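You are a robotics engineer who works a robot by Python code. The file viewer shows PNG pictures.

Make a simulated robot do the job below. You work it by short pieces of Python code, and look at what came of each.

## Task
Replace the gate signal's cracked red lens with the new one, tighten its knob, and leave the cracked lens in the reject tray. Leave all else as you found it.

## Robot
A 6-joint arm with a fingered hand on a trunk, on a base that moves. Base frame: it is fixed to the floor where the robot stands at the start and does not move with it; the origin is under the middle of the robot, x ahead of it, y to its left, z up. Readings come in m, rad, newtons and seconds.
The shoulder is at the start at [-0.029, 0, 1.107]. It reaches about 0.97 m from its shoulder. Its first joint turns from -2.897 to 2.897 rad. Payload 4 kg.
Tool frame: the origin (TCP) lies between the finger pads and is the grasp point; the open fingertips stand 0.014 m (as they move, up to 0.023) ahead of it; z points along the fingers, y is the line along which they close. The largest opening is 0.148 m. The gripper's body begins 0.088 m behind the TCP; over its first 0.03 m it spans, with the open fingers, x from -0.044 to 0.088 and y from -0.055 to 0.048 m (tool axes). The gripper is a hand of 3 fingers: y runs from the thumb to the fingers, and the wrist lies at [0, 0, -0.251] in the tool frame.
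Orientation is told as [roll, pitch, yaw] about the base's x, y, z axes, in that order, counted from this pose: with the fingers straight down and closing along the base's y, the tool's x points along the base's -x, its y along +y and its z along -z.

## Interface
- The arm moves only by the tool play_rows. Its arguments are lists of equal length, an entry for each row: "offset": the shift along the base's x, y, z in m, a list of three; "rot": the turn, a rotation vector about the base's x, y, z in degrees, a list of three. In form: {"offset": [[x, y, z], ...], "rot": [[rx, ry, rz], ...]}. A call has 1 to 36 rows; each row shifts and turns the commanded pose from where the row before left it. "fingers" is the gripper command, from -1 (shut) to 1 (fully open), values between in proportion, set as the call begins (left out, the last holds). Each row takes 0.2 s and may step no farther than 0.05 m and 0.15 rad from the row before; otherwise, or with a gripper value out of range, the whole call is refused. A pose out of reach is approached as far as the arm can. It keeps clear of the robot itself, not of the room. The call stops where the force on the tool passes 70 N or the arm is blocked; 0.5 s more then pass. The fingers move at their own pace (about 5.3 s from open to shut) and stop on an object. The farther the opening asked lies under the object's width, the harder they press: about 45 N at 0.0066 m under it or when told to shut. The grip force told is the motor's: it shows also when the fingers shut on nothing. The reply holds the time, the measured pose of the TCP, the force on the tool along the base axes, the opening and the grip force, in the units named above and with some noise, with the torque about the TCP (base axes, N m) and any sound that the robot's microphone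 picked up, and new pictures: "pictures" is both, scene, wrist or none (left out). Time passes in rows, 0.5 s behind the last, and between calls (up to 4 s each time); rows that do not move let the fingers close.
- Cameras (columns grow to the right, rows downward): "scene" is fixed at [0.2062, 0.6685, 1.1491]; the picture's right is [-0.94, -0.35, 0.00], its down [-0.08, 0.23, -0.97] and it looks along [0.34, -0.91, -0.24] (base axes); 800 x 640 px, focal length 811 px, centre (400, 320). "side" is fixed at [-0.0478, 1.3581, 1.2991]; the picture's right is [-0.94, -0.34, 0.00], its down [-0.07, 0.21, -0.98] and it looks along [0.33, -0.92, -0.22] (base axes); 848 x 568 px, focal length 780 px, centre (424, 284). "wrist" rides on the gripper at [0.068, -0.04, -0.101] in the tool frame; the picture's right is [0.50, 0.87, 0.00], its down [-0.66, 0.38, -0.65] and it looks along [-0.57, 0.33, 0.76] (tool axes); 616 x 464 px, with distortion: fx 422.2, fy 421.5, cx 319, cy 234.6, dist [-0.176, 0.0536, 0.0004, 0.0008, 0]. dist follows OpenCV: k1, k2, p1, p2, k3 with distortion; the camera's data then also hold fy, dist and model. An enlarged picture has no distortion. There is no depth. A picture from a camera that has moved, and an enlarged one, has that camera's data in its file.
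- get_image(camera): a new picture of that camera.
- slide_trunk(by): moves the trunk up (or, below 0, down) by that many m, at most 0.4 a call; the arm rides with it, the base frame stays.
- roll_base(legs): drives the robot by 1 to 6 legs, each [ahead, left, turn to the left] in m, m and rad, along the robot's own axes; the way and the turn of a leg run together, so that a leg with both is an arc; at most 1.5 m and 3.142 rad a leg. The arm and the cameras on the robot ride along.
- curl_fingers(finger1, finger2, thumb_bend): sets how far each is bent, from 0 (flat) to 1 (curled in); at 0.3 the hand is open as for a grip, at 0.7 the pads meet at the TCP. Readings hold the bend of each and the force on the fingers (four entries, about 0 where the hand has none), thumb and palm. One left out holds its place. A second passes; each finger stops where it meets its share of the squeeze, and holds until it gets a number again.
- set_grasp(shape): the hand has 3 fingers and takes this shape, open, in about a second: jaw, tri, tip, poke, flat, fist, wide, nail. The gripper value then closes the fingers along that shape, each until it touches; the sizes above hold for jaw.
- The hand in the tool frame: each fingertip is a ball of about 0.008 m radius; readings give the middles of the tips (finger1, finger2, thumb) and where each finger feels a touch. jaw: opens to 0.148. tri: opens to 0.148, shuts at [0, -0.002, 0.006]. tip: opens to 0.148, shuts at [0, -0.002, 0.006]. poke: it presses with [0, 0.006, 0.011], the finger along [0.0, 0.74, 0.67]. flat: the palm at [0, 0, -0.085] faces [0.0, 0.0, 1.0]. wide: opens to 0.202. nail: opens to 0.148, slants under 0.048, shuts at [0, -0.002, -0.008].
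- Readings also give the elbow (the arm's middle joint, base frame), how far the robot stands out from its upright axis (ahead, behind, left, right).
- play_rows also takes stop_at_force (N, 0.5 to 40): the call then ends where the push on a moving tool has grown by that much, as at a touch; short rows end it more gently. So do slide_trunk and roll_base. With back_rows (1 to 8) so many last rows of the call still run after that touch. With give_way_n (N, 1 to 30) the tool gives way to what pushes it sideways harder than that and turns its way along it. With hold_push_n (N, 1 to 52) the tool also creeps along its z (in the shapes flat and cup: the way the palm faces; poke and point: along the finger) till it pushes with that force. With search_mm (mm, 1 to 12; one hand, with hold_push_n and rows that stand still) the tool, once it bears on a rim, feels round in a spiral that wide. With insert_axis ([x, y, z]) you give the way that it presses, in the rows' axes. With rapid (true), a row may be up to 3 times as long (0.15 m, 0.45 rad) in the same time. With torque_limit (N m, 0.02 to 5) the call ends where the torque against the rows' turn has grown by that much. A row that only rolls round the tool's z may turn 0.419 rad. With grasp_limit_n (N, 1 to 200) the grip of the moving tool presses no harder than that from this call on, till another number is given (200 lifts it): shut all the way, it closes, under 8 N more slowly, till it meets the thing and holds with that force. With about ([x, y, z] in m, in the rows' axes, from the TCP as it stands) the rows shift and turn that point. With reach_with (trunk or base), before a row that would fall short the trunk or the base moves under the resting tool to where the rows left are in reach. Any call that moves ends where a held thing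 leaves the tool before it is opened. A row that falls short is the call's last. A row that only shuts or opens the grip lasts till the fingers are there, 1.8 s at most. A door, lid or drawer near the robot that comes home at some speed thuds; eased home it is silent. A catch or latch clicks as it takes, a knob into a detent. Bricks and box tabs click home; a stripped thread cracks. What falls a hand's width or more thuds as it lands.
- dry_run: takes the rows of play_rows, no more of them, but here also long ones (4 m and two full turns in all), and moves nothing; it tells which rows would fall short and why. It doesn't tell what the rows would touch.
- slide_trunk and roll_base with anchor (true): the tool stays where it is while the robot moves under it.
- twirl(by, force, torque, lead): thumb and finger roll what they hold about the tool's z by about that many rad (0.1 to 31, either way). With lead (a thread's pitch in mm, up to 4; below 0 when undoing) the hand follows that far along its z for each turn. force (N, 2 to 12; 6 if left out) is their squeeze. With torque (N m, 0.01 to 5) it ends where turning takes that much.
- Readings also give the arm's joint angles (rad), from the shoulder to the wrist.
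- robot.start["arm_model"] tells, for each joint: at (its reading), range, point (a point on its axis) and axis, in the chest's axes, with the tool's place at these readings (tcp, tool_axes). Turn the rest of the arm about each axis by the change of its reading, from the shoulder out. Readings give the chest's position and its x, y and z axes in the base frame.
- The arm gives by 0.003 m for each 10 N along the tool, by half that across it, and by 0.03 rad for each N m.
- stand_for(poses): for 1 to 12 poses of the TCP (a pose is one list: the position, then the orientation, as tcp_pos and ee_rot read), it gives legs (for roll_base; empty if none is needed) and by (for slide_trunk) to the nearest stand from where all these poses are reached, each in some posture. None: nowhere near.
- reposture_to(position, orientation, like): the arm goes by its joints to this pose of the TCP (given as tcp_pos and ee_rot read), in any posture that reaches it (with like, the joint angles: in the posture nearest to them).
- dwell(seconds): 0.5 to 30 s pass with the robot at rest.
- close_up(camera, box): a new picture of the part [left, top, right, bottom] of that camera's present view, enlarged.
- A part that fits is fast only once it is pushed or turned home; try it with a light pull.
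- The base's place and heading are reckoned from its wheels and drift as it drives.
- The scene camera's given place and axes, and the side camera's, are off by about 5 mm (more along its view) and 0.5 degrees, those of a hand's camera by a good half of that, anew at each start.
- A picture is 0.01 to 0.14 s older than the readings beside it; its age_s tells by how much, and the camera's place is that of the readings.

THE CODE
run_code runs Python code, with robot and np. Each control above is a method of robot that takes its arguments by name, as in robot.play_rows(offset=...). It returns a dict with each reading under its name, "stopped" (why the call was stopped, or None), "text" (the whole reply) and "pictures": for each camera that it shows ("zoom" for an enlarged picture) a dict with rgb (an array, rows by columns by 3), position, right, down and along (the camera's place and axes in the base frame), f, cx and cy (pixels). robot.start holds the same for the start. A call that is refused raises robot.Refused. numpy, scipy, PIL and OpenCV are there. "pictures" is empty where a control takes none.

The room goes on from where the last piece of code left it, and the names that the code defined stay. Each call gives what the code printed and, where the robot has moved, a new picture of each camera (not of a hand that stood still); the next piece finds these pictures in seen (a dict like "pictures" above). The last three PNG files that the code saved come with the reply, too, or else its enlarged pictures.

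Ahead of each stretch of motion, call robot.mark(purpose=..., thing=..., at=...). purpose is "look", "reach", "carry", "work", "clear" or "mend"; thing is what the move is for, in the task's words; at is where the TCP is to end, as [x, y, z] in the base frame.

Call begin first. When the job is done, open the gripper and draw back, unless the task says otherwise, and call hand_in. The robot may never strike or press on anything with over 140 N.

Request:
begin()

```text
The code runs in /workdir/runs/start0.
t: 0.0
tcp_pos: [0.293, -0.1822, 1.1517]
ee_rot: [0.0, -0.001, -0.001]
wrist_force: [0.0, 0.3, -0.6]
ft_torque: [0.01, 0.0, -0.04]
gripper_width: 0.1481
gripper_force: 0.1
shape: jaw
bend: [0.3, 0.3, 0.3]
finger forces: [0.1, 0.1, 0.0, 0.0, 0.1, 0.1]
fingertips: [[0.0704, 0.0407, 0.0058], [-0.0707, 0.0408, 0.0061], [-0.0001, -0.082, 0.0066]]
joint angles: [0.585, -0.143, 0.0, 1.927, 0.087, 1.234, -2.18]
elbow: [0.0132, 0.0077, 1.4797]
trunk travel left (down, up): [-0.258, 0.059]
robot x, y, heading: [0.0045, 0.0031, -0.001]
stands out: [0.376, 0.289, 0.352, 0.273]
chest position: [-0.0574, -0.0005, 1.1115]
chest axes: [[0.989, 0.0, -0.1479], [0.0, 1.0, 0.0], [0.1479, 0.0, 0.989]]
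at 0 s; pictures: scene, wrist, side
```

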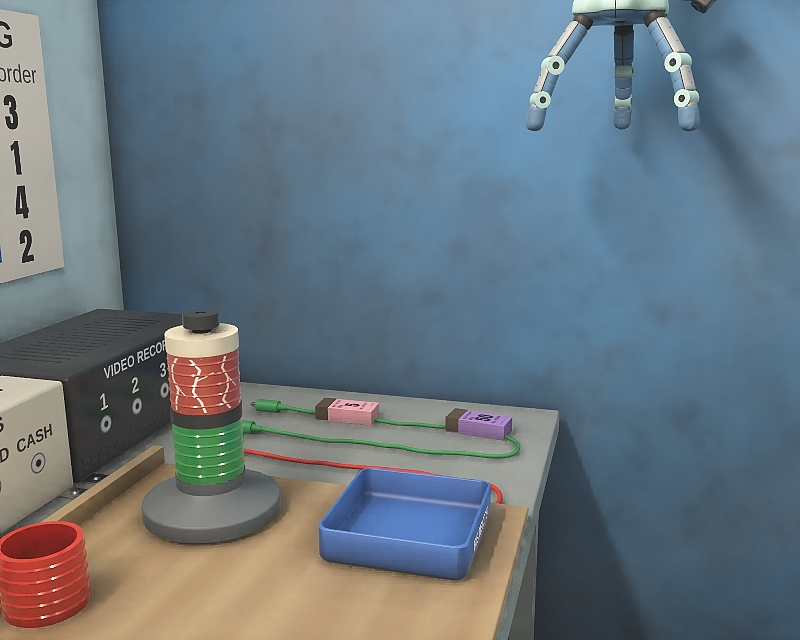

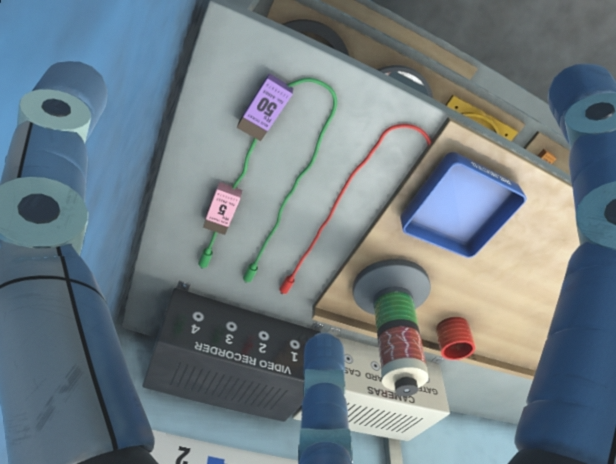

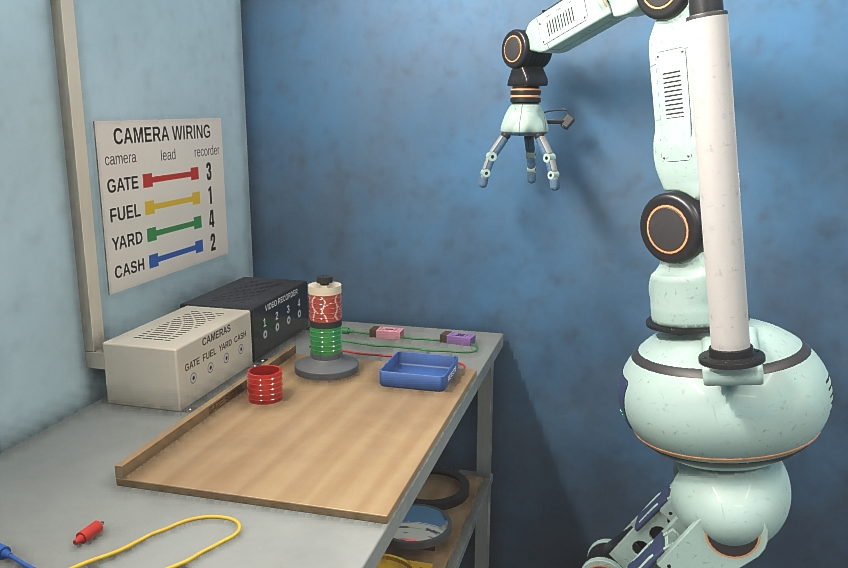

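```python
from PIL import Image
print({k:v for k,v in robot.start.items() if k not in('pictures','text')})
for c,p in robot.start['pictures'].items():
    print(c,{k:v for k,v in p.items() if k!='rgb'})
z1=robot.close_up(camera='scene',box=[110,295,340,555])
z2=robot.close_up(camera='side',box=[230,260,400,420])
z3=robot.close_up(camera='wrist',box=[330,240,500,420])
for z in(z1,z2,z3):
    print({k:(v if k!='rgb' else v.shape) for k,v in z['pictures']['zoom'].items()})
```

```text
{'stopped': None, 't': 0.0, 'tcp_pos': [0.293, -0.1822, 1.1517], 'ee_rot': [0.0, -0.001, -0.001], 'wrist_force': [0.0, 0.3, -0.6], 'ft_torque': [0.01, 0.0, -0.04], 'gripper_width': 0.1481, 'gripper_force': 0.1, 'shape': 'jaw', 'bend': [0.3, 0.3, 0.3], 'finger forces': [0.1, 0.1, 0.0, 0.0, 0.1, 0.1], 'fingertips': [[0.0704, 0.0407, 0.0058], [-0.0707, 0.0408, 0.0061], [-0.0001, -0.082, 0.0066]], 'joint angles': [0.585, -0.143, 0.0, 1.927, 0.087, 1.234, -2.18], 'elbow': [0.0132, 0.0077, 1.4797], 'trunk travel left (down, up)': [-0.258, 0.059], 'robot x, y, heading': [0.0045, 0.0031, -0.001], 'stands out': [0.376, 0.289, 0.352, 0.273], 'chest position': [-0.0574, -0.0005, 1.1115], 'chest axes': [[0.989, 0.0, -0.1479], [0.0, 1.0, 0.0], [0.1479, 0.0, 0.989]], 'arm_model': {'at': [0.58451, -0.14312, 0.0, 1.92684, 0.08657, 1.23482, -2.17904], 'range': [[-2.86234, 2.86234], [-1.46608, 2.05949], [0.0, 0.0], [0.03491, 2.56563], [-2.86234, 2.86234], [-2.00713, 2.00713], [-3.00197, 3.00197]], 'point': [[0.03, 0.0, -0.1675], [0.03, 0.0, 0.0], [0.0166, 0.0088, 0.1112], [0.0169, 0.0087, 0.376], [0.1137, -0.0554, 0.3898], [0.3053, -0.1821, 0.3401], [0.3156, -0.1822, 0.2709]], 'axis': [[0.0, 0.0, -1.0], [0.5519, 0.8339, 0.0], [0.0, 0.0, 0.0], [0.5519, 0.8339, 0.0], [0.8151, -0.5394, -0.2114], [0.565, 0.8207, 0.0845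], [0.148, 0.0, -0.989]], 'slides': [False, False, False, False, False, False, False], 'tcp': [0.3424, -0.1822, 0.0922], 'tool_axes': [[-0.989, -0.0002, -0.148], [-0.0002, 1.0, -0.0001], [0.148, 0.0, -0.989]]}}
scene {'position': array([0.2062, 0.6685, 1.1491]), 'right': array([-0.9376, -0.3476,  0.    ]), 'down': array([-0.0848,  0.2287, -0.9698]), 'along': array([ 0.3371, -0.9093, -0.244 ]), 'f': 811.3, 'cx': 400.0, 'cy': 320.0, 'age_s': 0.02}
wrist {'position': array([ 0.2262, -0.2209,  1.2539]), 'right': array([-0.5011,  0.8654, -0.0014]), 'down': array([0.6555, 0.3806, 0.6525]), 'along': array([ 0.5651,  0.326 , -0.7578]), 'f': 422.2, 'cx': 319.0, 'cy': 234.6, 'fy': 421.5, 'dist': array([-0.176 ,  0.0536,  0.0004,  0.0008,  0.    ]), 'model': 'radial', 'age_s': 0.048}
side {'position': array([-0.0478,  1.3581,  1.2991]), 'right': array([-0.9407, -0.3391,  0.    ]), 'down': array([-0.0743,  0.2061, -0.9757]), 'along': array([ 0.3309, -0.9179, -0.2191]), 'f': 780.3, 'cx': 424.0, 'cy': 284.0, 'age_s': 0.021}
{'position': array([0.2062, 0.6685, 1.1491]), 'right': array([-0.9376, -0.3476,  0.    ]), 'down': array([-0.0848,  0.2287, -0.9698]), 'along': array([ 0.3371, -0.9093, -0.244 ]), 'f': 1997.0, 'cx': 830.8, 'cy': 61.5, 'age_s': 0.02, 'rgb': (640, 800, 3)}
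{'position': array([-0.0478,  1.3581,  1.2991]), 'right': array([-0.9407, -0.3391,  0.    ]), 'down': array([-0.0743,  0.2061, -0.9757]), 'along': array([ 0.3309, -0.9179, -0.2191]), 'f': 2770.0, 'cx': 811.0, 'cy': 85.2, 'age_s': 0.021, 'rgb': (568, 848, 3)}
{'position': array([ 0.2262, -0.2209,  1.2539]), 'right': array([-0.5011,  0.8654, -0.0014]), 'down': array([0.6555, 0.3806, 0.6525]), 'along': array([ 0.5651,  0.326 , -0.7578]), 'f': 1009.8, 'cx': 63.4, 'cy': -12.9, 'age_s': 0.048, 'rgb': (462, 616, 3)}
at 0 s; pictures: 002_zoom.png, 003_zoom.png, 004_zoom.png
```

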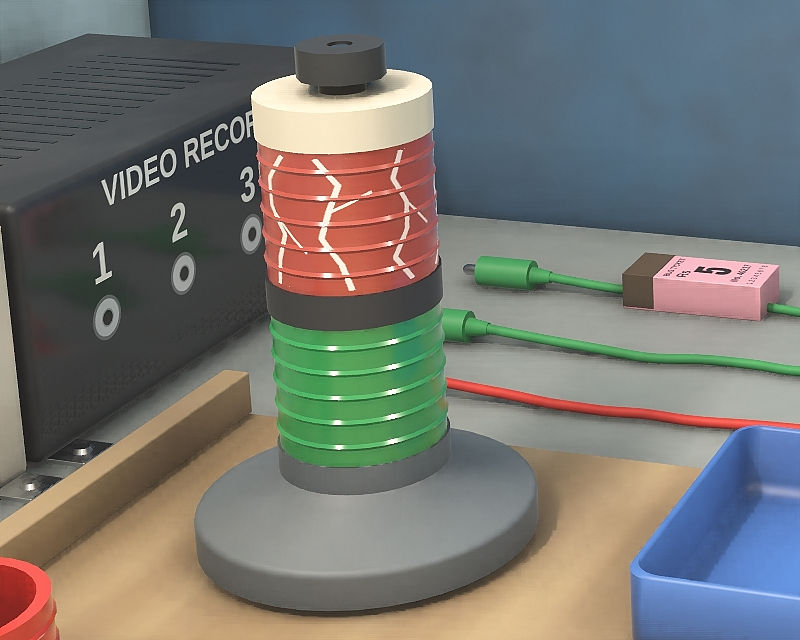

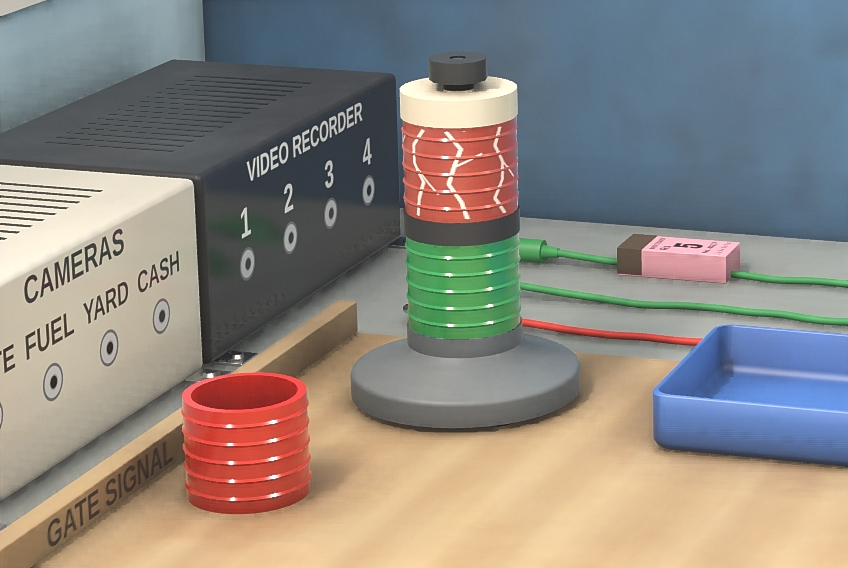

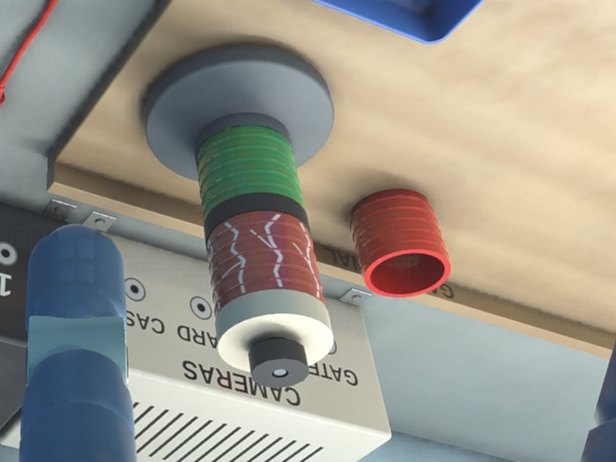

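```python
Z={}
def zoom(name,cam,box):
    r=robot.close_up(camera=cam,box=box); Z[name]=r['pictures']['zoom']; return Z[name]
Z['sc1']=z1['pictures']['zoom'];Z['sd1']=z2['pictures']['zoom'];Z['w1']=z3['pictures']['zoom']
zoom('sc2','scene',[135,290,270,398])
zoom('sd2','side',[255,255,395,349])
zoom('w2','wrist',[355,335,457,412])
```

```text
at 0 s; pictures: 005_zoom.png, 006_zoom.png, 007_zoom.png
```

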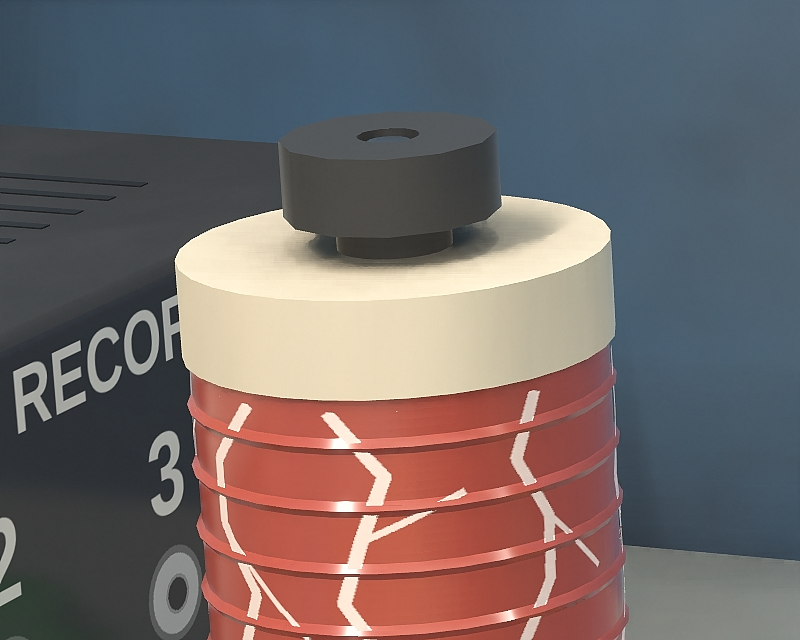

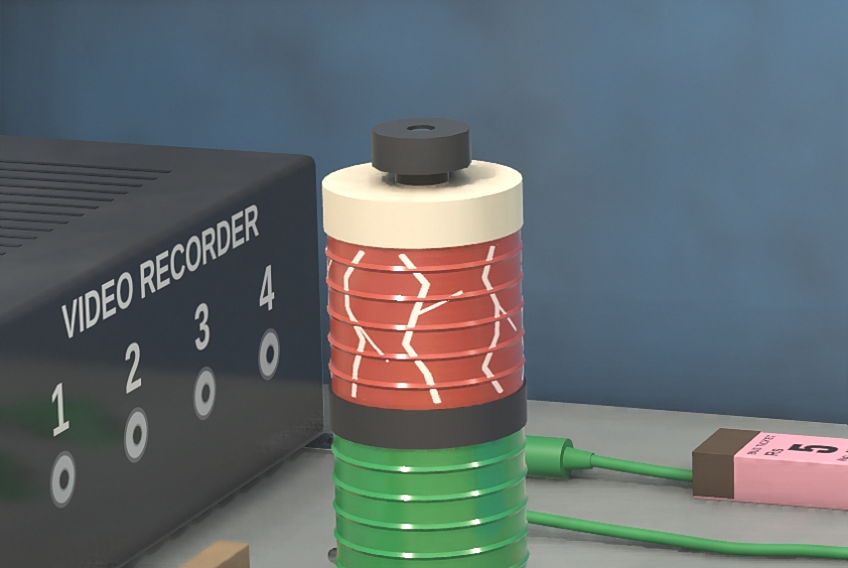

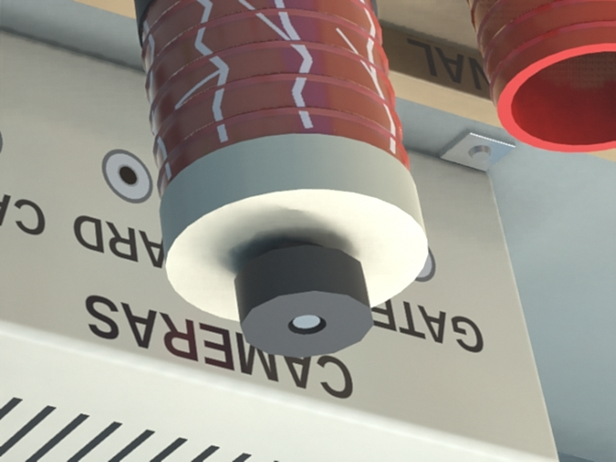

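```python
import cv2
def ray(p,u,v):
    if 'dist' in p and p.get('dist') is not None:
        K=np.array([[p['f'],0,p['cx']],[0,p.get('fy',p['f']),p['cy']],[0,0,1]])
        x,y=cv2.undistortPointsIter(np.array([[[u,v]]],float),K,np.array(p['dist'],float),None,None,(3,100,1e-9))[0,0]
    else:
        x=(u-p['cx'])/p['f'];y=(v-p['cy'])/p['f']
    d=np.array(p['along'])+x*np.array(p['right'])+y*np.array(p['down'])
    return np.array(p['position'],float),d/np.linalg.norm(d)
def tri(*obs):
    A=np.zeros((3,3));b=np.zeros(3);R=[ray(*o) for o in obs]
    for o,d in R:
        M=np.eye(3)-np.outer(d,d);A+=M;b+=M@o
    X=np.linalg.solve(A,b)
    return X,[round(float(np.linalg.norm(np.cross(X-o,d))),4) for o,d in R]
def onz(p,u,v,z):
    o,d=ray(p,u,v);return o+d*(z-o[2])/d[2]
def proj(p,X):
    X=np.atleast_2d(X)-np.array(p['position'])
    x=X@np.array(p['right'])/(X@np.array(p['along']));y=X@np.array(p['down'])/(X@np.array(p['along']))
    if p.get('dist') is not None:
        k1,k2,p1,p2,k3=p['dist'];r2=x*x+y*y;s=1+k1*r2+k2*r2**2+k3*r2**3
        x,y=x*s+2*p1*x*y+p2*(r2+2*x*x),y*s+p1*(r2+2*y*y)+2*p2*x*y
    return np.stack([p['cx']+p['f']*x,p['cy']+p.get('fy',p['f'])*y],1)
print('knob top',tri((Z['sc2'],388,135),(Z['sd2'],421,128),(Z['w2'],307,324)))
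print('knob top sc-w',tri((Z['sc2'],388,135),(Z['w2'],307,324)))
print('knob top sd-w',tri((Z['sd2'],421,128),(Z['w2'],307,324)))
print('cap top',tri((Z['sc2'],393,247),(Z['sd2'],423,179),(Z['w2'],296,256)))
S=robot.start['pictures']
print('lens top',tri((S['scene'],41,541),(Z['sd1'],244,391),(Z['w1'],407,273)))
zoom('sc3','scene',[0,505,160,640])
zoom('sc4','scene',[300,440,540,610])
zoom('w3','wrist',[380,130,560,280])
```

```text
knob top (array([0.58928178, 0.11487252, 0.99587266]), [0.005, 0.0072, 0.0022])
knob top sc-w (array([0.58787288, 0.11514532, 0.99249822]), [0.0013, 0.0013])
knob top sd-w (array([0.59000192, 0.11465431, 0.99834936]), [0.0047, 0.0047])
cap top (array([0.58917801, 0.11491121, 0.97982032]), [0.0049, 0.0075, 0.0026])
lens top (array([0.62288177, 0.27546738, 0.86491784]), [0.0052, 0.0075, 0.0023])
at 0 s; pictures: 008_zoom.png, 009_zoom.png, 010_zoom.png
```

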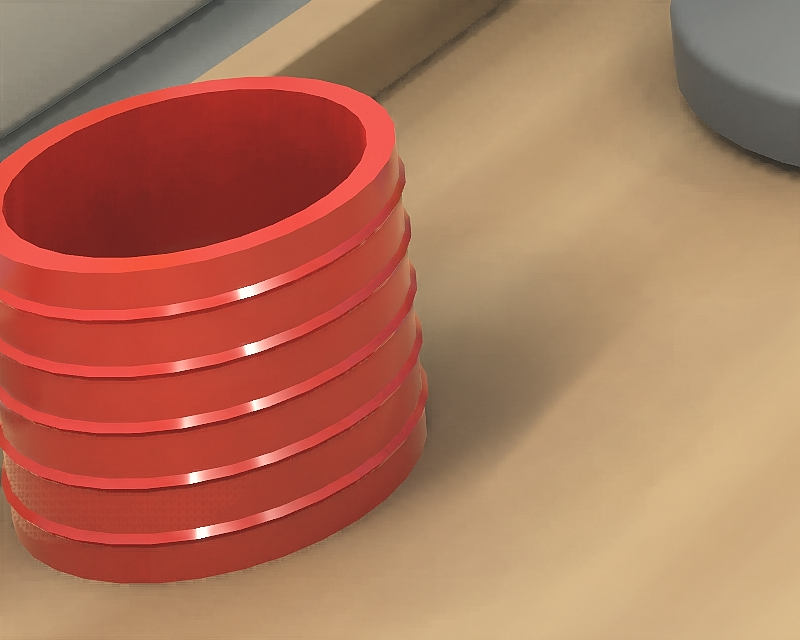

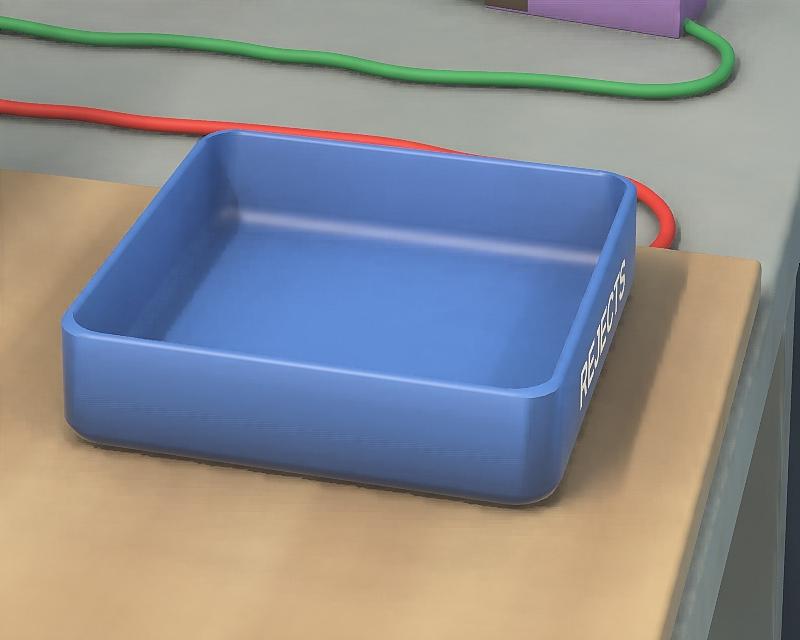

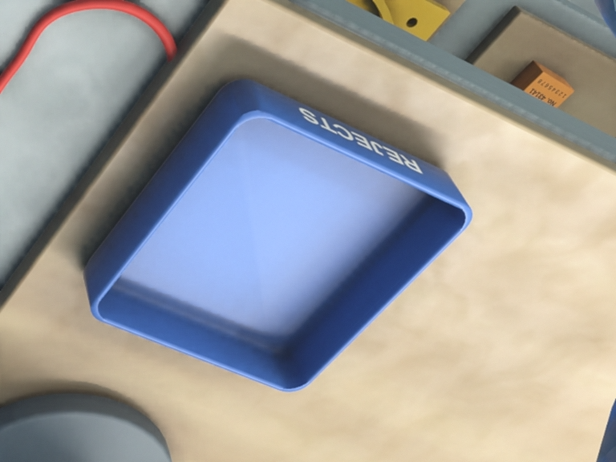

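```python
from scipy.spatial.transform import Rotation as Rot
R0=np.diag([-1.,1,-1])
def Rtool(e): return Rot.from_euler('xyz',e).as_matrix()@R0
def tips(r): return np.array(r['tcp_pos'])+np.array(r['fingertips'])@Rtool(r['ee_rot']).T
from PIL import ImageDraw
def circ(c,r,n=90):
    a=np.linspace(0,2*np.pi,n);return np.array(c)+np.stack([r*np.cos(a),r*np.sin(a),0*a],1)
def overlay(p,name,curves=(),balls=()):
    im=Image.fromarray(np.array(p['rgb']).astype(np.uint8));d=ImageDraw.Draw(im)
    for c in curves:
        d.line([tuple(q) for q in proj(p,c)],fill=(255,255,0),width=1)
    for X,r in balls:
        u,v=proj(p,X)[0];rr=r*p['f']/((X-p['position'])@p['along'])
        d.ellipse([u-rr,v-rr,u+rr,v+rr],outline=(255,0,0))
    im.save(name)
T=tips(robot.start);print(T)
zoom('sch','scene',[500,0,720,176]);zoom('sdh','side',[450,90,610,200])
overlay(Z['sch'],'a.png',balls=[(t,0.008) for t in T])
overlay(Z['sdh'],'b.png',balls=[(t,0.008) for t in T])
overlay(S['wrist'],'c.png',balls=[(t,0.008) for t in T])
```

```text
[[ 0.22264657 -0.14142963  1.1458296 ]
 [ 0.36374683 -0.14147073  1.1456707 ]
 [ 0.2930246  -0.26420007  1.1451001 ]]
at 0 s; pictures: a.png, b.png, c.png
```

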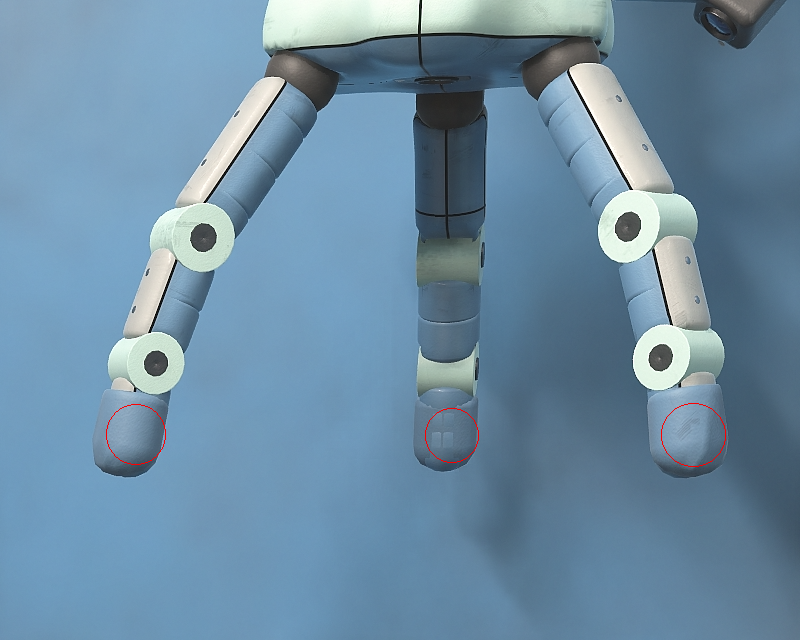

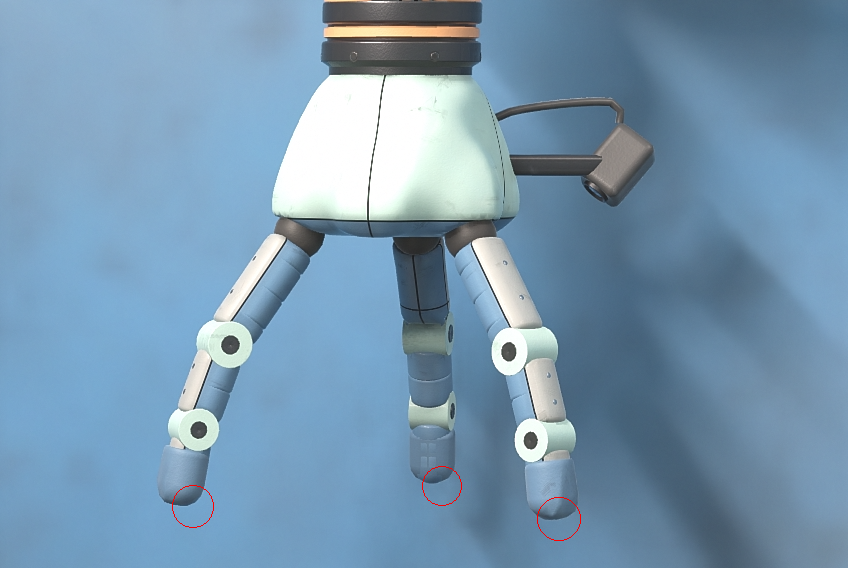

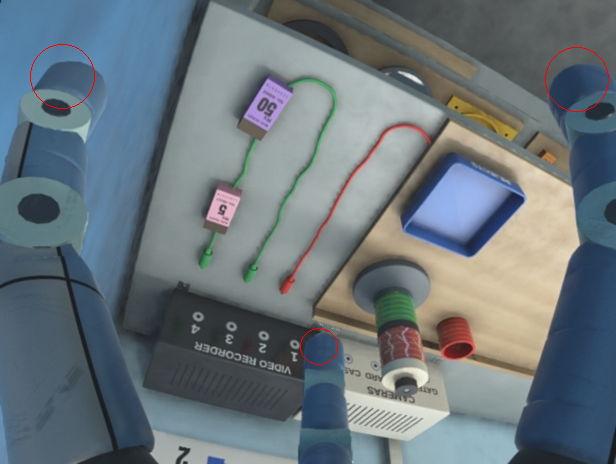

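```python
zoom('sc5','scene',[0,330,300,570])
zoom('sd5','side',[170,280,400,434])
zoom('w5','wrist',[170,230,400,403])
```

```text
at 0 s; pictures: 013_zoom.png, 014_zoom.png, 015_zoom.png
```

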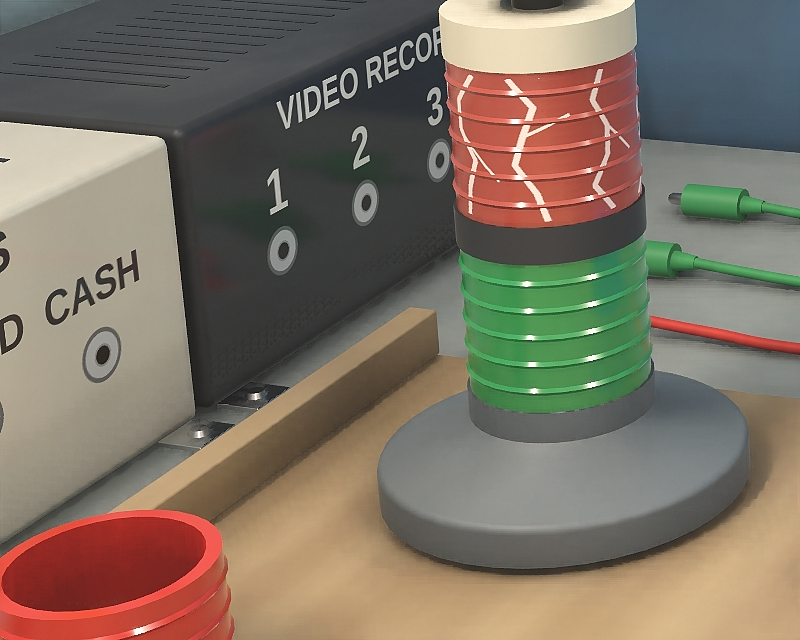

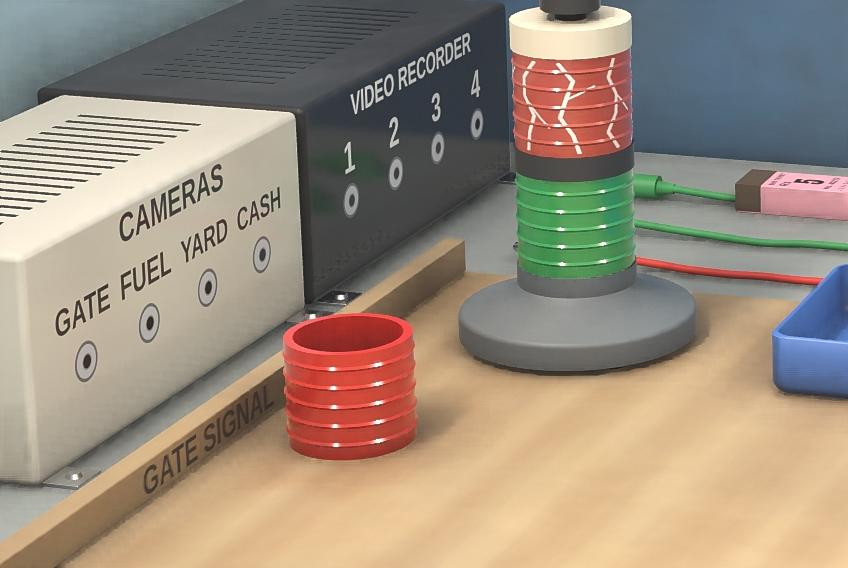

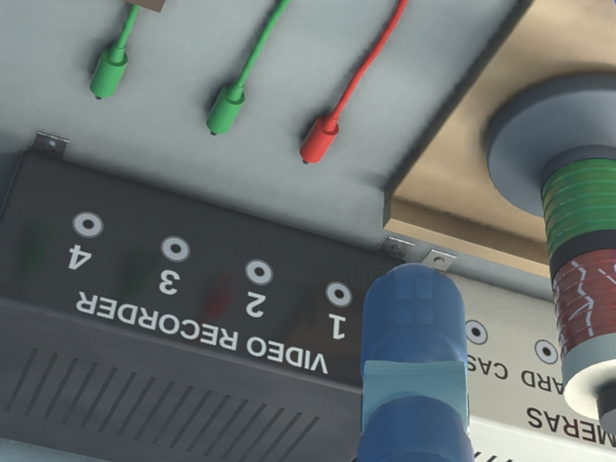

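```python
zoom('sc6','scene',[290,370,570,594])
zoom('sd6','side',[350,305,510,412])
zoom('w6','wrist',[150,0,470,240])
```

```text
at 0 s; pictures: 016_zoom.png, 017_zoom.png, 018_zoom.png
```

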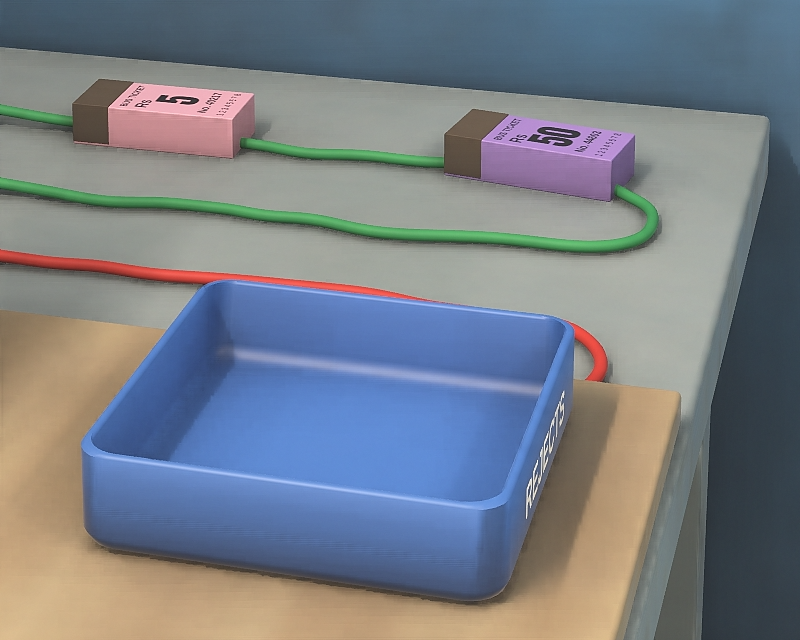

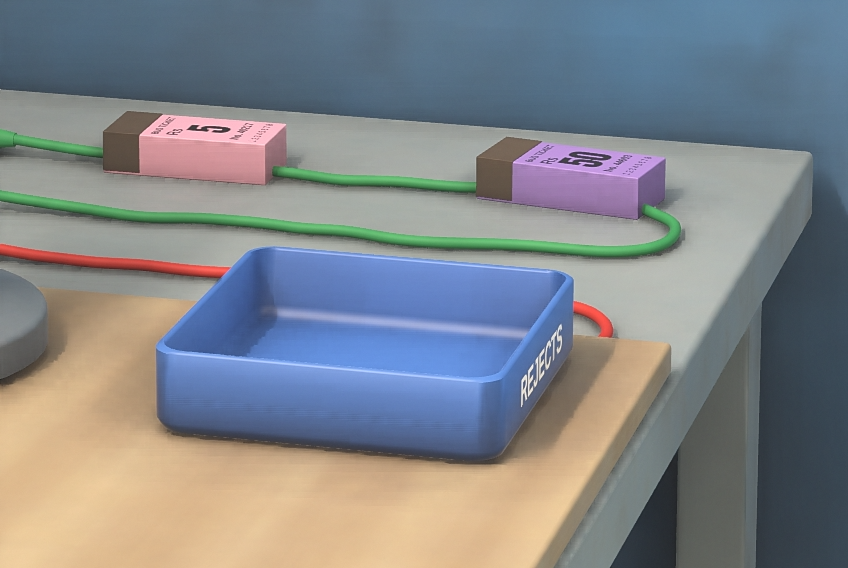

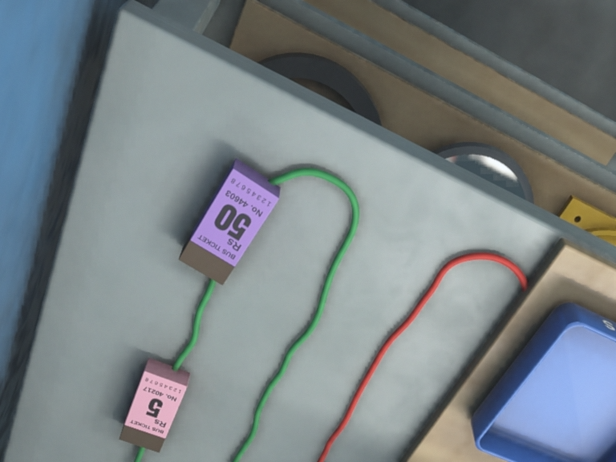

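```python
from scipy.optimize import least_squares
for k in Z: Z[k]['cam']={'sc':'scene','sd':'side'}.get(k[:2],'wrist')
for k in S: S[k]['cam']=k
CAL={c:np.zeros(6) for c in('scene','side','wrist')}
def cor(p,cal=None):
    c=(cal or CAL)[p['cam']]
    A=np.stack([p['right'],p['down'],p['along']],1)
    B=A@Rot.from_rotvec(c[3:]).as_matrix()
    q=dict(p);q['position']=np.array(p['position'])+A@c[:3];q['right'],q['down'],q['along']=B.T
    return q
PTS={
'knob':[('sc2',388,135),('sd2',421,128),('w2',307,324)],
'j1':[('sc5',283,250),('sd5',351,200),('w5',339,294)],
'j2':[('sc5',366,203),('sd5',396,173),('w5',259,272)],
'j3':[('sc5',440,160),('sd5',438,148),('w5',175,249)],
'j4':[('sd5',477,124),('w5',88,224)],
'cash':[('sc5',102,355),('sd5',262,255),('w5',476,332)],
'yard':[('sd5',207,288),('w5',546,352)],
'lens':[('sc3',184,173),('sd5',348,334),('w1',407,273)],
'p1':[('sc6',634,131),('sd6',665,157),('w6',233,169)],
'p2':[('sc6',613,163),('sd6',638,179),('w6',279,196)],
'p3':[('sc6',444,135),('sd6',476,157),('w6',223,284)],
'p4':[('sc6',472,109),('sd6',506,137),('w6',179,258)],
'q1':[('sc6',254,93),('sd6',286,123),('w6',144,371)],
'q2':[('sc6',231,120),('sd6',265,144),('w6',187,386)],
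'q3':[('sc6',72,103),('sd6',103,131),('w6',162,451)],
'q4':[('sc6',99,79),('sd6',127,111),('w6',120,438)],
'bc':[('sc6',680,392),('sd6',671,344),('w6',566,245)],
'scr':[('sd5',75,477),('w2',480,153)],
}
KNOWN=[('sch',686,442,T[0]),('sch',126,443,T[1]),('sch',444,441,T[2]),('sdh',552,495,T[0]),('sdh',181,483,T[1]),('sdh',432,462,T[2]),('w5',414,314,T[1])]
def ba():
    names=list(PTS);X0=np.array([tri(*[(cor(Z[k]),u,v) for k,u,v in PTS[n]])[0] for n in names])
    def res(x):
        cal={c:x[6*i:6*i+6] for i,c in enumerate(CAL)};X=x[18:].reshape(-1,3);r=[]
        cache={}
        def C(k):
            if k not in cache: cache[k]=cor(Z[k],cal)
            return cache[k]
        for n,Xi in zip(names,X):
            for k,u,v in PTS[n]:
                s=max(1.2,Z[k]['f']*(0.001 if Z[k]['cam']=='wrist' else 0.0003));r+=list((proj(C(k),Xi)[0]-[u,v])/s)
        for k,u,v,Xi in KNOWN:
            s=0.001*Z[k]['f']/np.linalg.norm(Xi-Z[k]['position']);r+=list((proj(C(k),Xi)[0]-[u,v])/s)
        for c in cal:
            f=0.55 if c=='wrist' else 1
            r+=list(cal[c]/(f*np.array([.004,.004,.007,.006,.006,.006])))
        return np.array(r)
    s=least_squares(res,np.r_[np.concatenate(list(CAL.values())),X0.ravel()],x_scale=0.001)
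    for i,c in enumerate(CAL): CAL[c]=s.x[6*i:6*i+6]
    print('rms',np.sqrt(np.mean(s.fun**2)),'max',np.abs(s.fun).max())
    return dict(zip(names,s.x[18:].reshape(-1,3)))
np.set_printoptions(precision=4,suppress=True)
P=ba();print(CAL)
for n in P:print(n,P[n])
```

```text
rms 0.40308741407447374 max 1.3217776732521713
{'scene': array([ 0.0012, -0.0006, -0.001 ,  0.0017,  0.0003,  0.0019]), 'side': array([-0.0011,  0.0004,  0.0074, -0.0057,  0.0042, -0.0037]), 'wrist': array([-0.002 , -0.0028, -0.0031, -0.0002, -0.0006, -0.0015])}
knob [0.5872 0.1127 0.993 ]
j1 [0.7608 0.0388 0.8446]
j2 [ 0.7651 -0.0167  0.8444]
j3 [ 0.7696 -0.0724  0.8443]
j4 [ 0.7741 -0.1276  0.8441]
cash [0.7526 0.14   0.8446]
yard [0.7488 0.1955 0.8445]
lens [0.6214 0.2743 0.8617]
p1 [ 0.3881 -0.1936  0.8184]
p2 [ 0.3897 -0.1626  0.8169]
p3 [ 0.4593 -0.1671  0.8176]
p4 [ 0.4569 -0.1989  0.8177]
q1 [ 0.5489 -0.1868  0.8176]
q2 [ 0.5461 -0.1551  0.8172]
q3 [ 0.6142 -0.1473  0.8182]
q4 [ 0.6175 -0.18    0.8176]
bc [0.3277 0.0091 0.8124]
scr [0.7268 0.3374 0.8023]
at 0 s; pictures: none, as the robot has not moved
```

```python
ax=P['knob'][:2].copy()
def cz(xy,z,r): return circ([xy[0],xy[1],z],r)
cs=[cz(ax,0.993,0.015),cz(ax,0.982,0.015),cz(ax,0.977,0.008),cz(ax,0.977,0.030),cz(ax,0.962,0.030),cz(ax,0.912,0.030),cz(ax,0.899,0.030),cz(ax,0.812,0.055)]
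overlay(cor(Z['sc2']),'a.png',cs)
ln=P['lens'][:2].copy()
cs+=[cz(ln,0.8617,0.029),cz(ln,0.8617,0.025),cz(ln,0.812,0.029)]
overlay(cor(Z['sd1']),'b.png',cs)
overlay(cor(Z['sc3']),'c.png',cs)
tc=[tri((cor(Z['sc4']),*a),(cor(Z['w3']),*b)) for a,b in [((213,131),(96,317)),((629,176),(245,112)),((548,394),(471,213)),((65,327),(293,391))]]
print(tc);tray=np.mean([t[0] for t in tc],0);print(tray)
```

```text
[(array([0.4713, 0.045 , 0.8432]), [0.0006, 0.0006]), (array([0.3593, 0.0314, 0.842 ]), [0.0005, 0.0005]), (array([0.3487, 0.1454, 0.8419]), [0.0005, 0.0005]), (array([0.4625, 0.1544, 0.8417]), [0.0003, 0.0003])]
[0.4104 0.094  0.8422]
at 0 s; pictures: a.png, b.png, c.png
```

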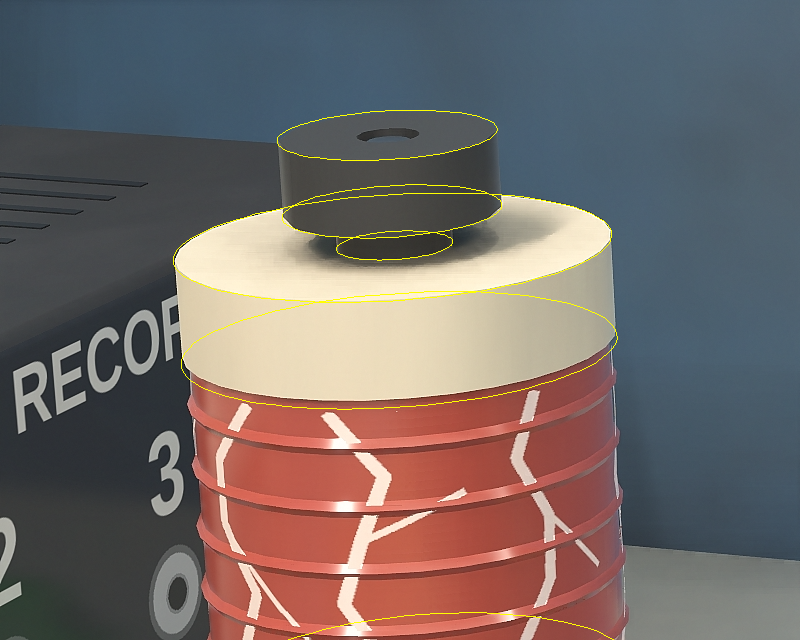

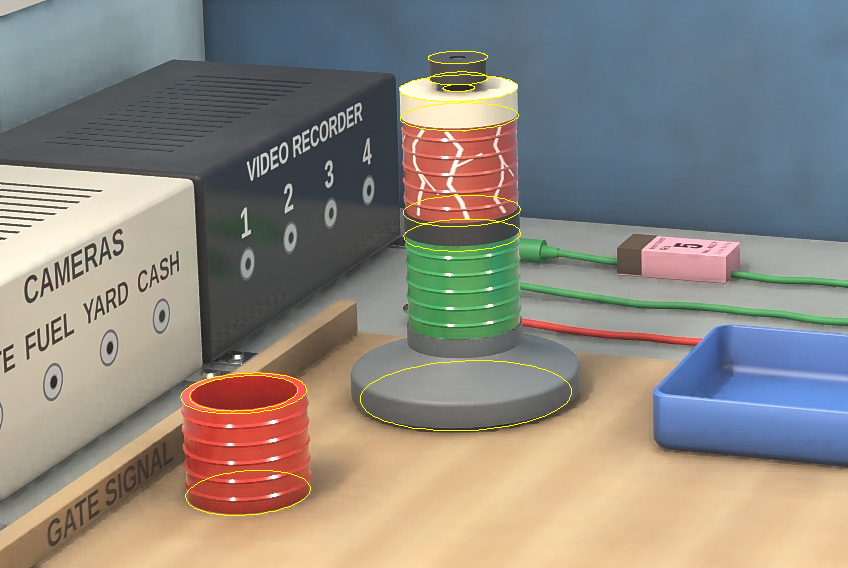

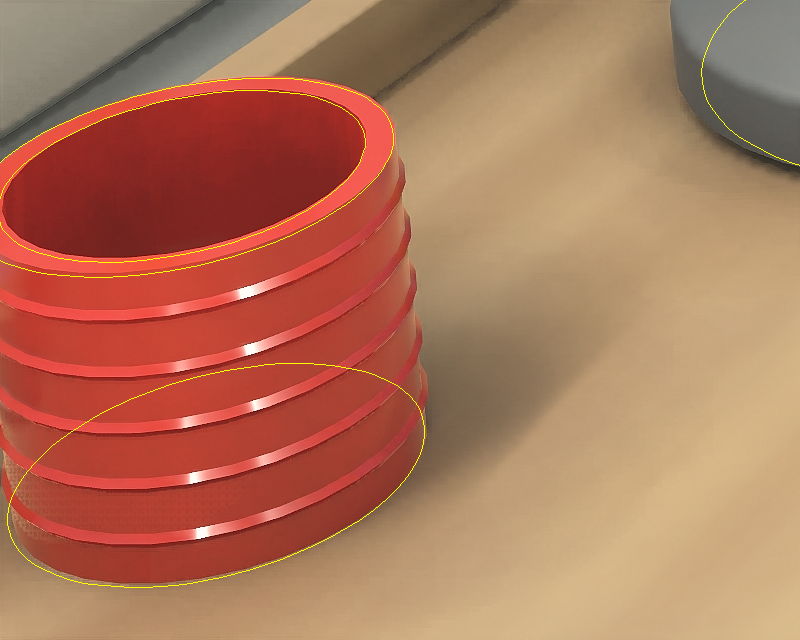

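```python
last=robot.start
def show(r):
    global last
    last=r
    print({k:r[k] for k in r if k not in('pictures','text','elbow','stands out','chest axes','chest position','robot x, y, heading','trunk travel left (down, up)')})
    return r
def fv(w): return float(np.clip(w/0.148*2-1,-1,1))
def rows(way,step=0.035,start=None,nmin=2,rnd=0.03):
    pts=[np.array(last['tcp_pos'] if start is None else start,float)]+[np.array(w,float) for w in way]
    path=[pts[0]]
    for a,b,c in zip(pts,pts[1:],pts[2:]):
        r1=min(rnd,0.5*np.linalg.norm(b-a));r2=min(rnd,0.5*np.linalg.norm(c-b))
        p=b+(a-b)/np.linalg.norm(a-b)*r1;q=b+(c-b)/np.linalg.norm(c-b)*r2
        for t in np.linspace(0,1,12): path.append((1-t)**2*p+2*t*(1-t)*b+t*t*q)
    path.append(pts[-1]);path=np.array(path)
    s=np.r_[0,np.cumsum(np.linalg.norm(np.diff(path,axis=0),axis=1))]
    n=int(min(34,max(nmin,np.ceil(s[-1]/step)+2)))
    v=np.minimum(1,np.minimum(np.arange(1,n+1),np.arange(n,0,-1))/3.);u=np.r_[0,np.cumsum(v)]/v.sum()*s[-1]
    Q=np.stack([np.interp(u,s,path[:,i]) for i in range(3)],1)
    return np.diff(Q,axis=0),v/v.sum()
def go(way,step=0.035,rot=(0,0,0),hold=0,dry=False,nmin=2,rnd=0.03,**kw):
    off,w=rows(way,step,nmin=nmin,rnd=rnd)
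    o=off.tolist()+[[0,0,0]]*hold;ro=np.outer(w,rot).tolist()+[[0,0,0]]*hold
    if dry: return robot.dry_run(offset=o,rot=ro)['text']
    return show(robot.play_rows(offset=o,rot=ro,**kw))
def still(n,**kw): return show(robot.play_rows(offset=[[0,0,0]]*n,rot=[[0,0,0]]*n,**kw))
def zoom(name,cam,box):
    r=robot.close_up(camera=cam,box=box); Z[name]=r['pictures']['zoom'];Z[name]['cam']=cam; return Z[name]
tgt=[ax[0],ax[1],1.03]
print(go([tgt],dry=True))
print(robot.stand_for(poses=[[ax[0],ax[1],1.09,0,0,0],[ax[0],ax[1],0.95,0,0,0],[ln[0],ln[1],0.85,0,0,0],[ln[0],ln[1],1.07,0,0,0],[0.41,0.094,0.85,0,0,0],[0.5,0.22,0.83,0,0,0],[0.48,0.32,0.83,0,0,0]])['text'])
```

```text
every row is in reach
fingertips at the last pose, as now bent (base frame): [[0.516, 0.154, 1.024], [0.658, 0.154, 1.024], [0.587, 0.031, 1.024]]
legs: [[0.0, 0.225, 0.0]]
by: 0.0
at 0 s; pictures: scene, wrist, side
```

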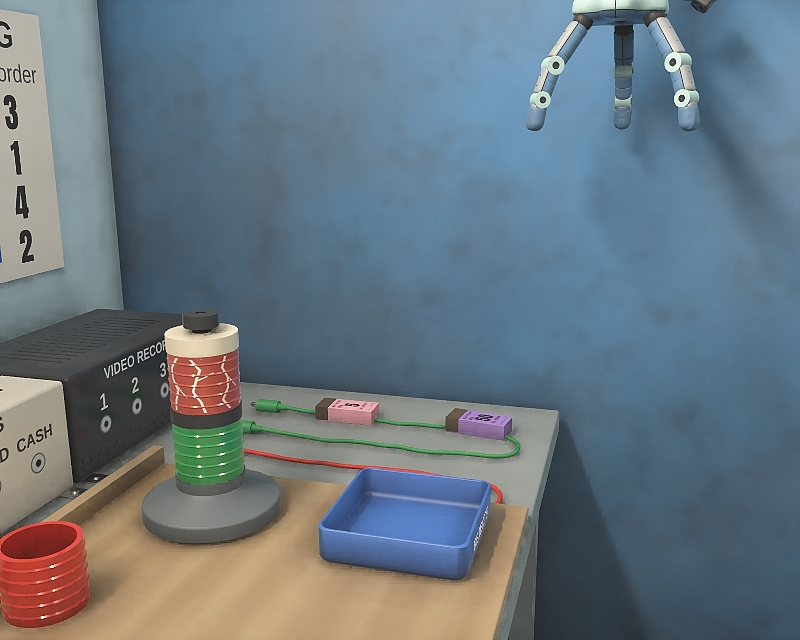

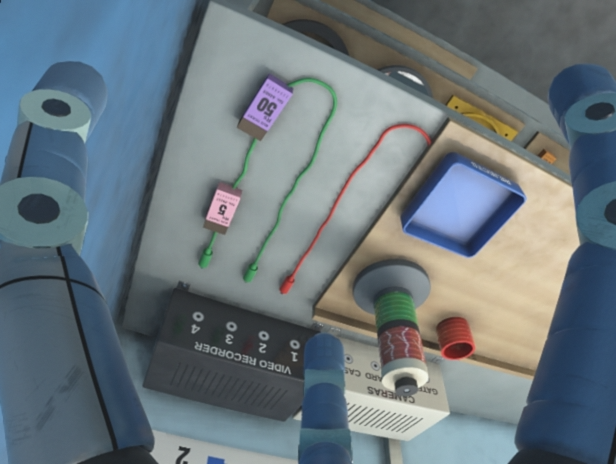

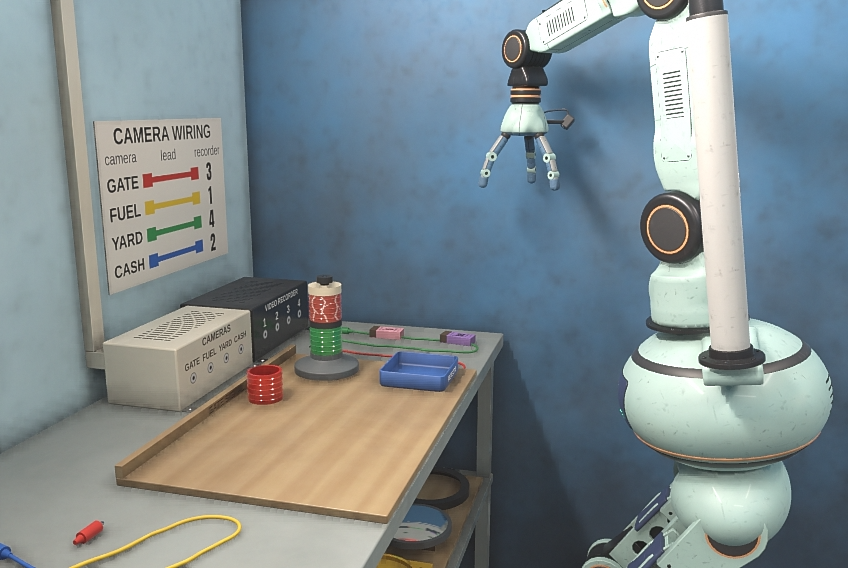

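```python
def dr(way):
    pts=np.array([last['tcp_pos']]+way);o=np.diff(pts,axis=0).tolist()
    return robot.dry_run(offset=o,rot=[[0,0,0]]*len(o))['text']
for w in ([ax[0],ax[1],1.09],[ax[0],ax[1],1.06],[ax[0],ax[1],0.95],[ln[0],ln[1],0.85],[ln[0],ln[1],0.90],[ln[0],ln[1],0.98],[ln[0],ln[1],1.07],[0.41,0.094,0.85],[0.5,0.22,0.83],[0.48,0.32,0.83]):
    print(np.round(w,3),dr([w]).split('fingertips')[0]); print('  ',robot.stand_for(poses=[list(w)+[0,0,0]])['text'].replace('\n',' '))
```

```text
[0.587 0.113 1.09 ] every row is in reach

   legs: [] by: 0.0
[0.587 0.113 1.06 ] every row is in reach

   legs: [] by: 0.0
[0.587 0.113 0.95 ] every row is in reach

   legs: [] by: 0.0
[0.621 0.274 0.85 ] every row is in reach

   legs: [[0.0, 0.225, 0.0]] by: 0.0
[0.621 0.274 0.9  ] every row is in reach

   legs: [[0.0, 0.225, 0.0]] by: 0.0
[0.621 0.274 0.98 ] every row is in reach

   legs: [[0.0, 0.225, 0.0]] by: 0.0
[0.621 0.274 1.07 ] would fall short: row 1 (row 1: the arm is stretched; short by 0.018 m and 0.0 rad; the last pose is in reach with the trunk moved by 0.05 m; with reach_with the robot looks for a place from which the rows are in reach)

   legs: [[0.0, 0.225, 0.0]] by: 0.0
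[0.41  0.094 0.85 ] every row is in reach

   legs: [] by: 0.0
[0.5  0.22 0.83] every row is in reach

   legs: [] by: 0.0
[0.48 0.32 0.83] every row is in reach

   legs: [[0.0, 0.075, 0.0]] by: 0.0
at 0 s; pictures: scene, wrist, side
```

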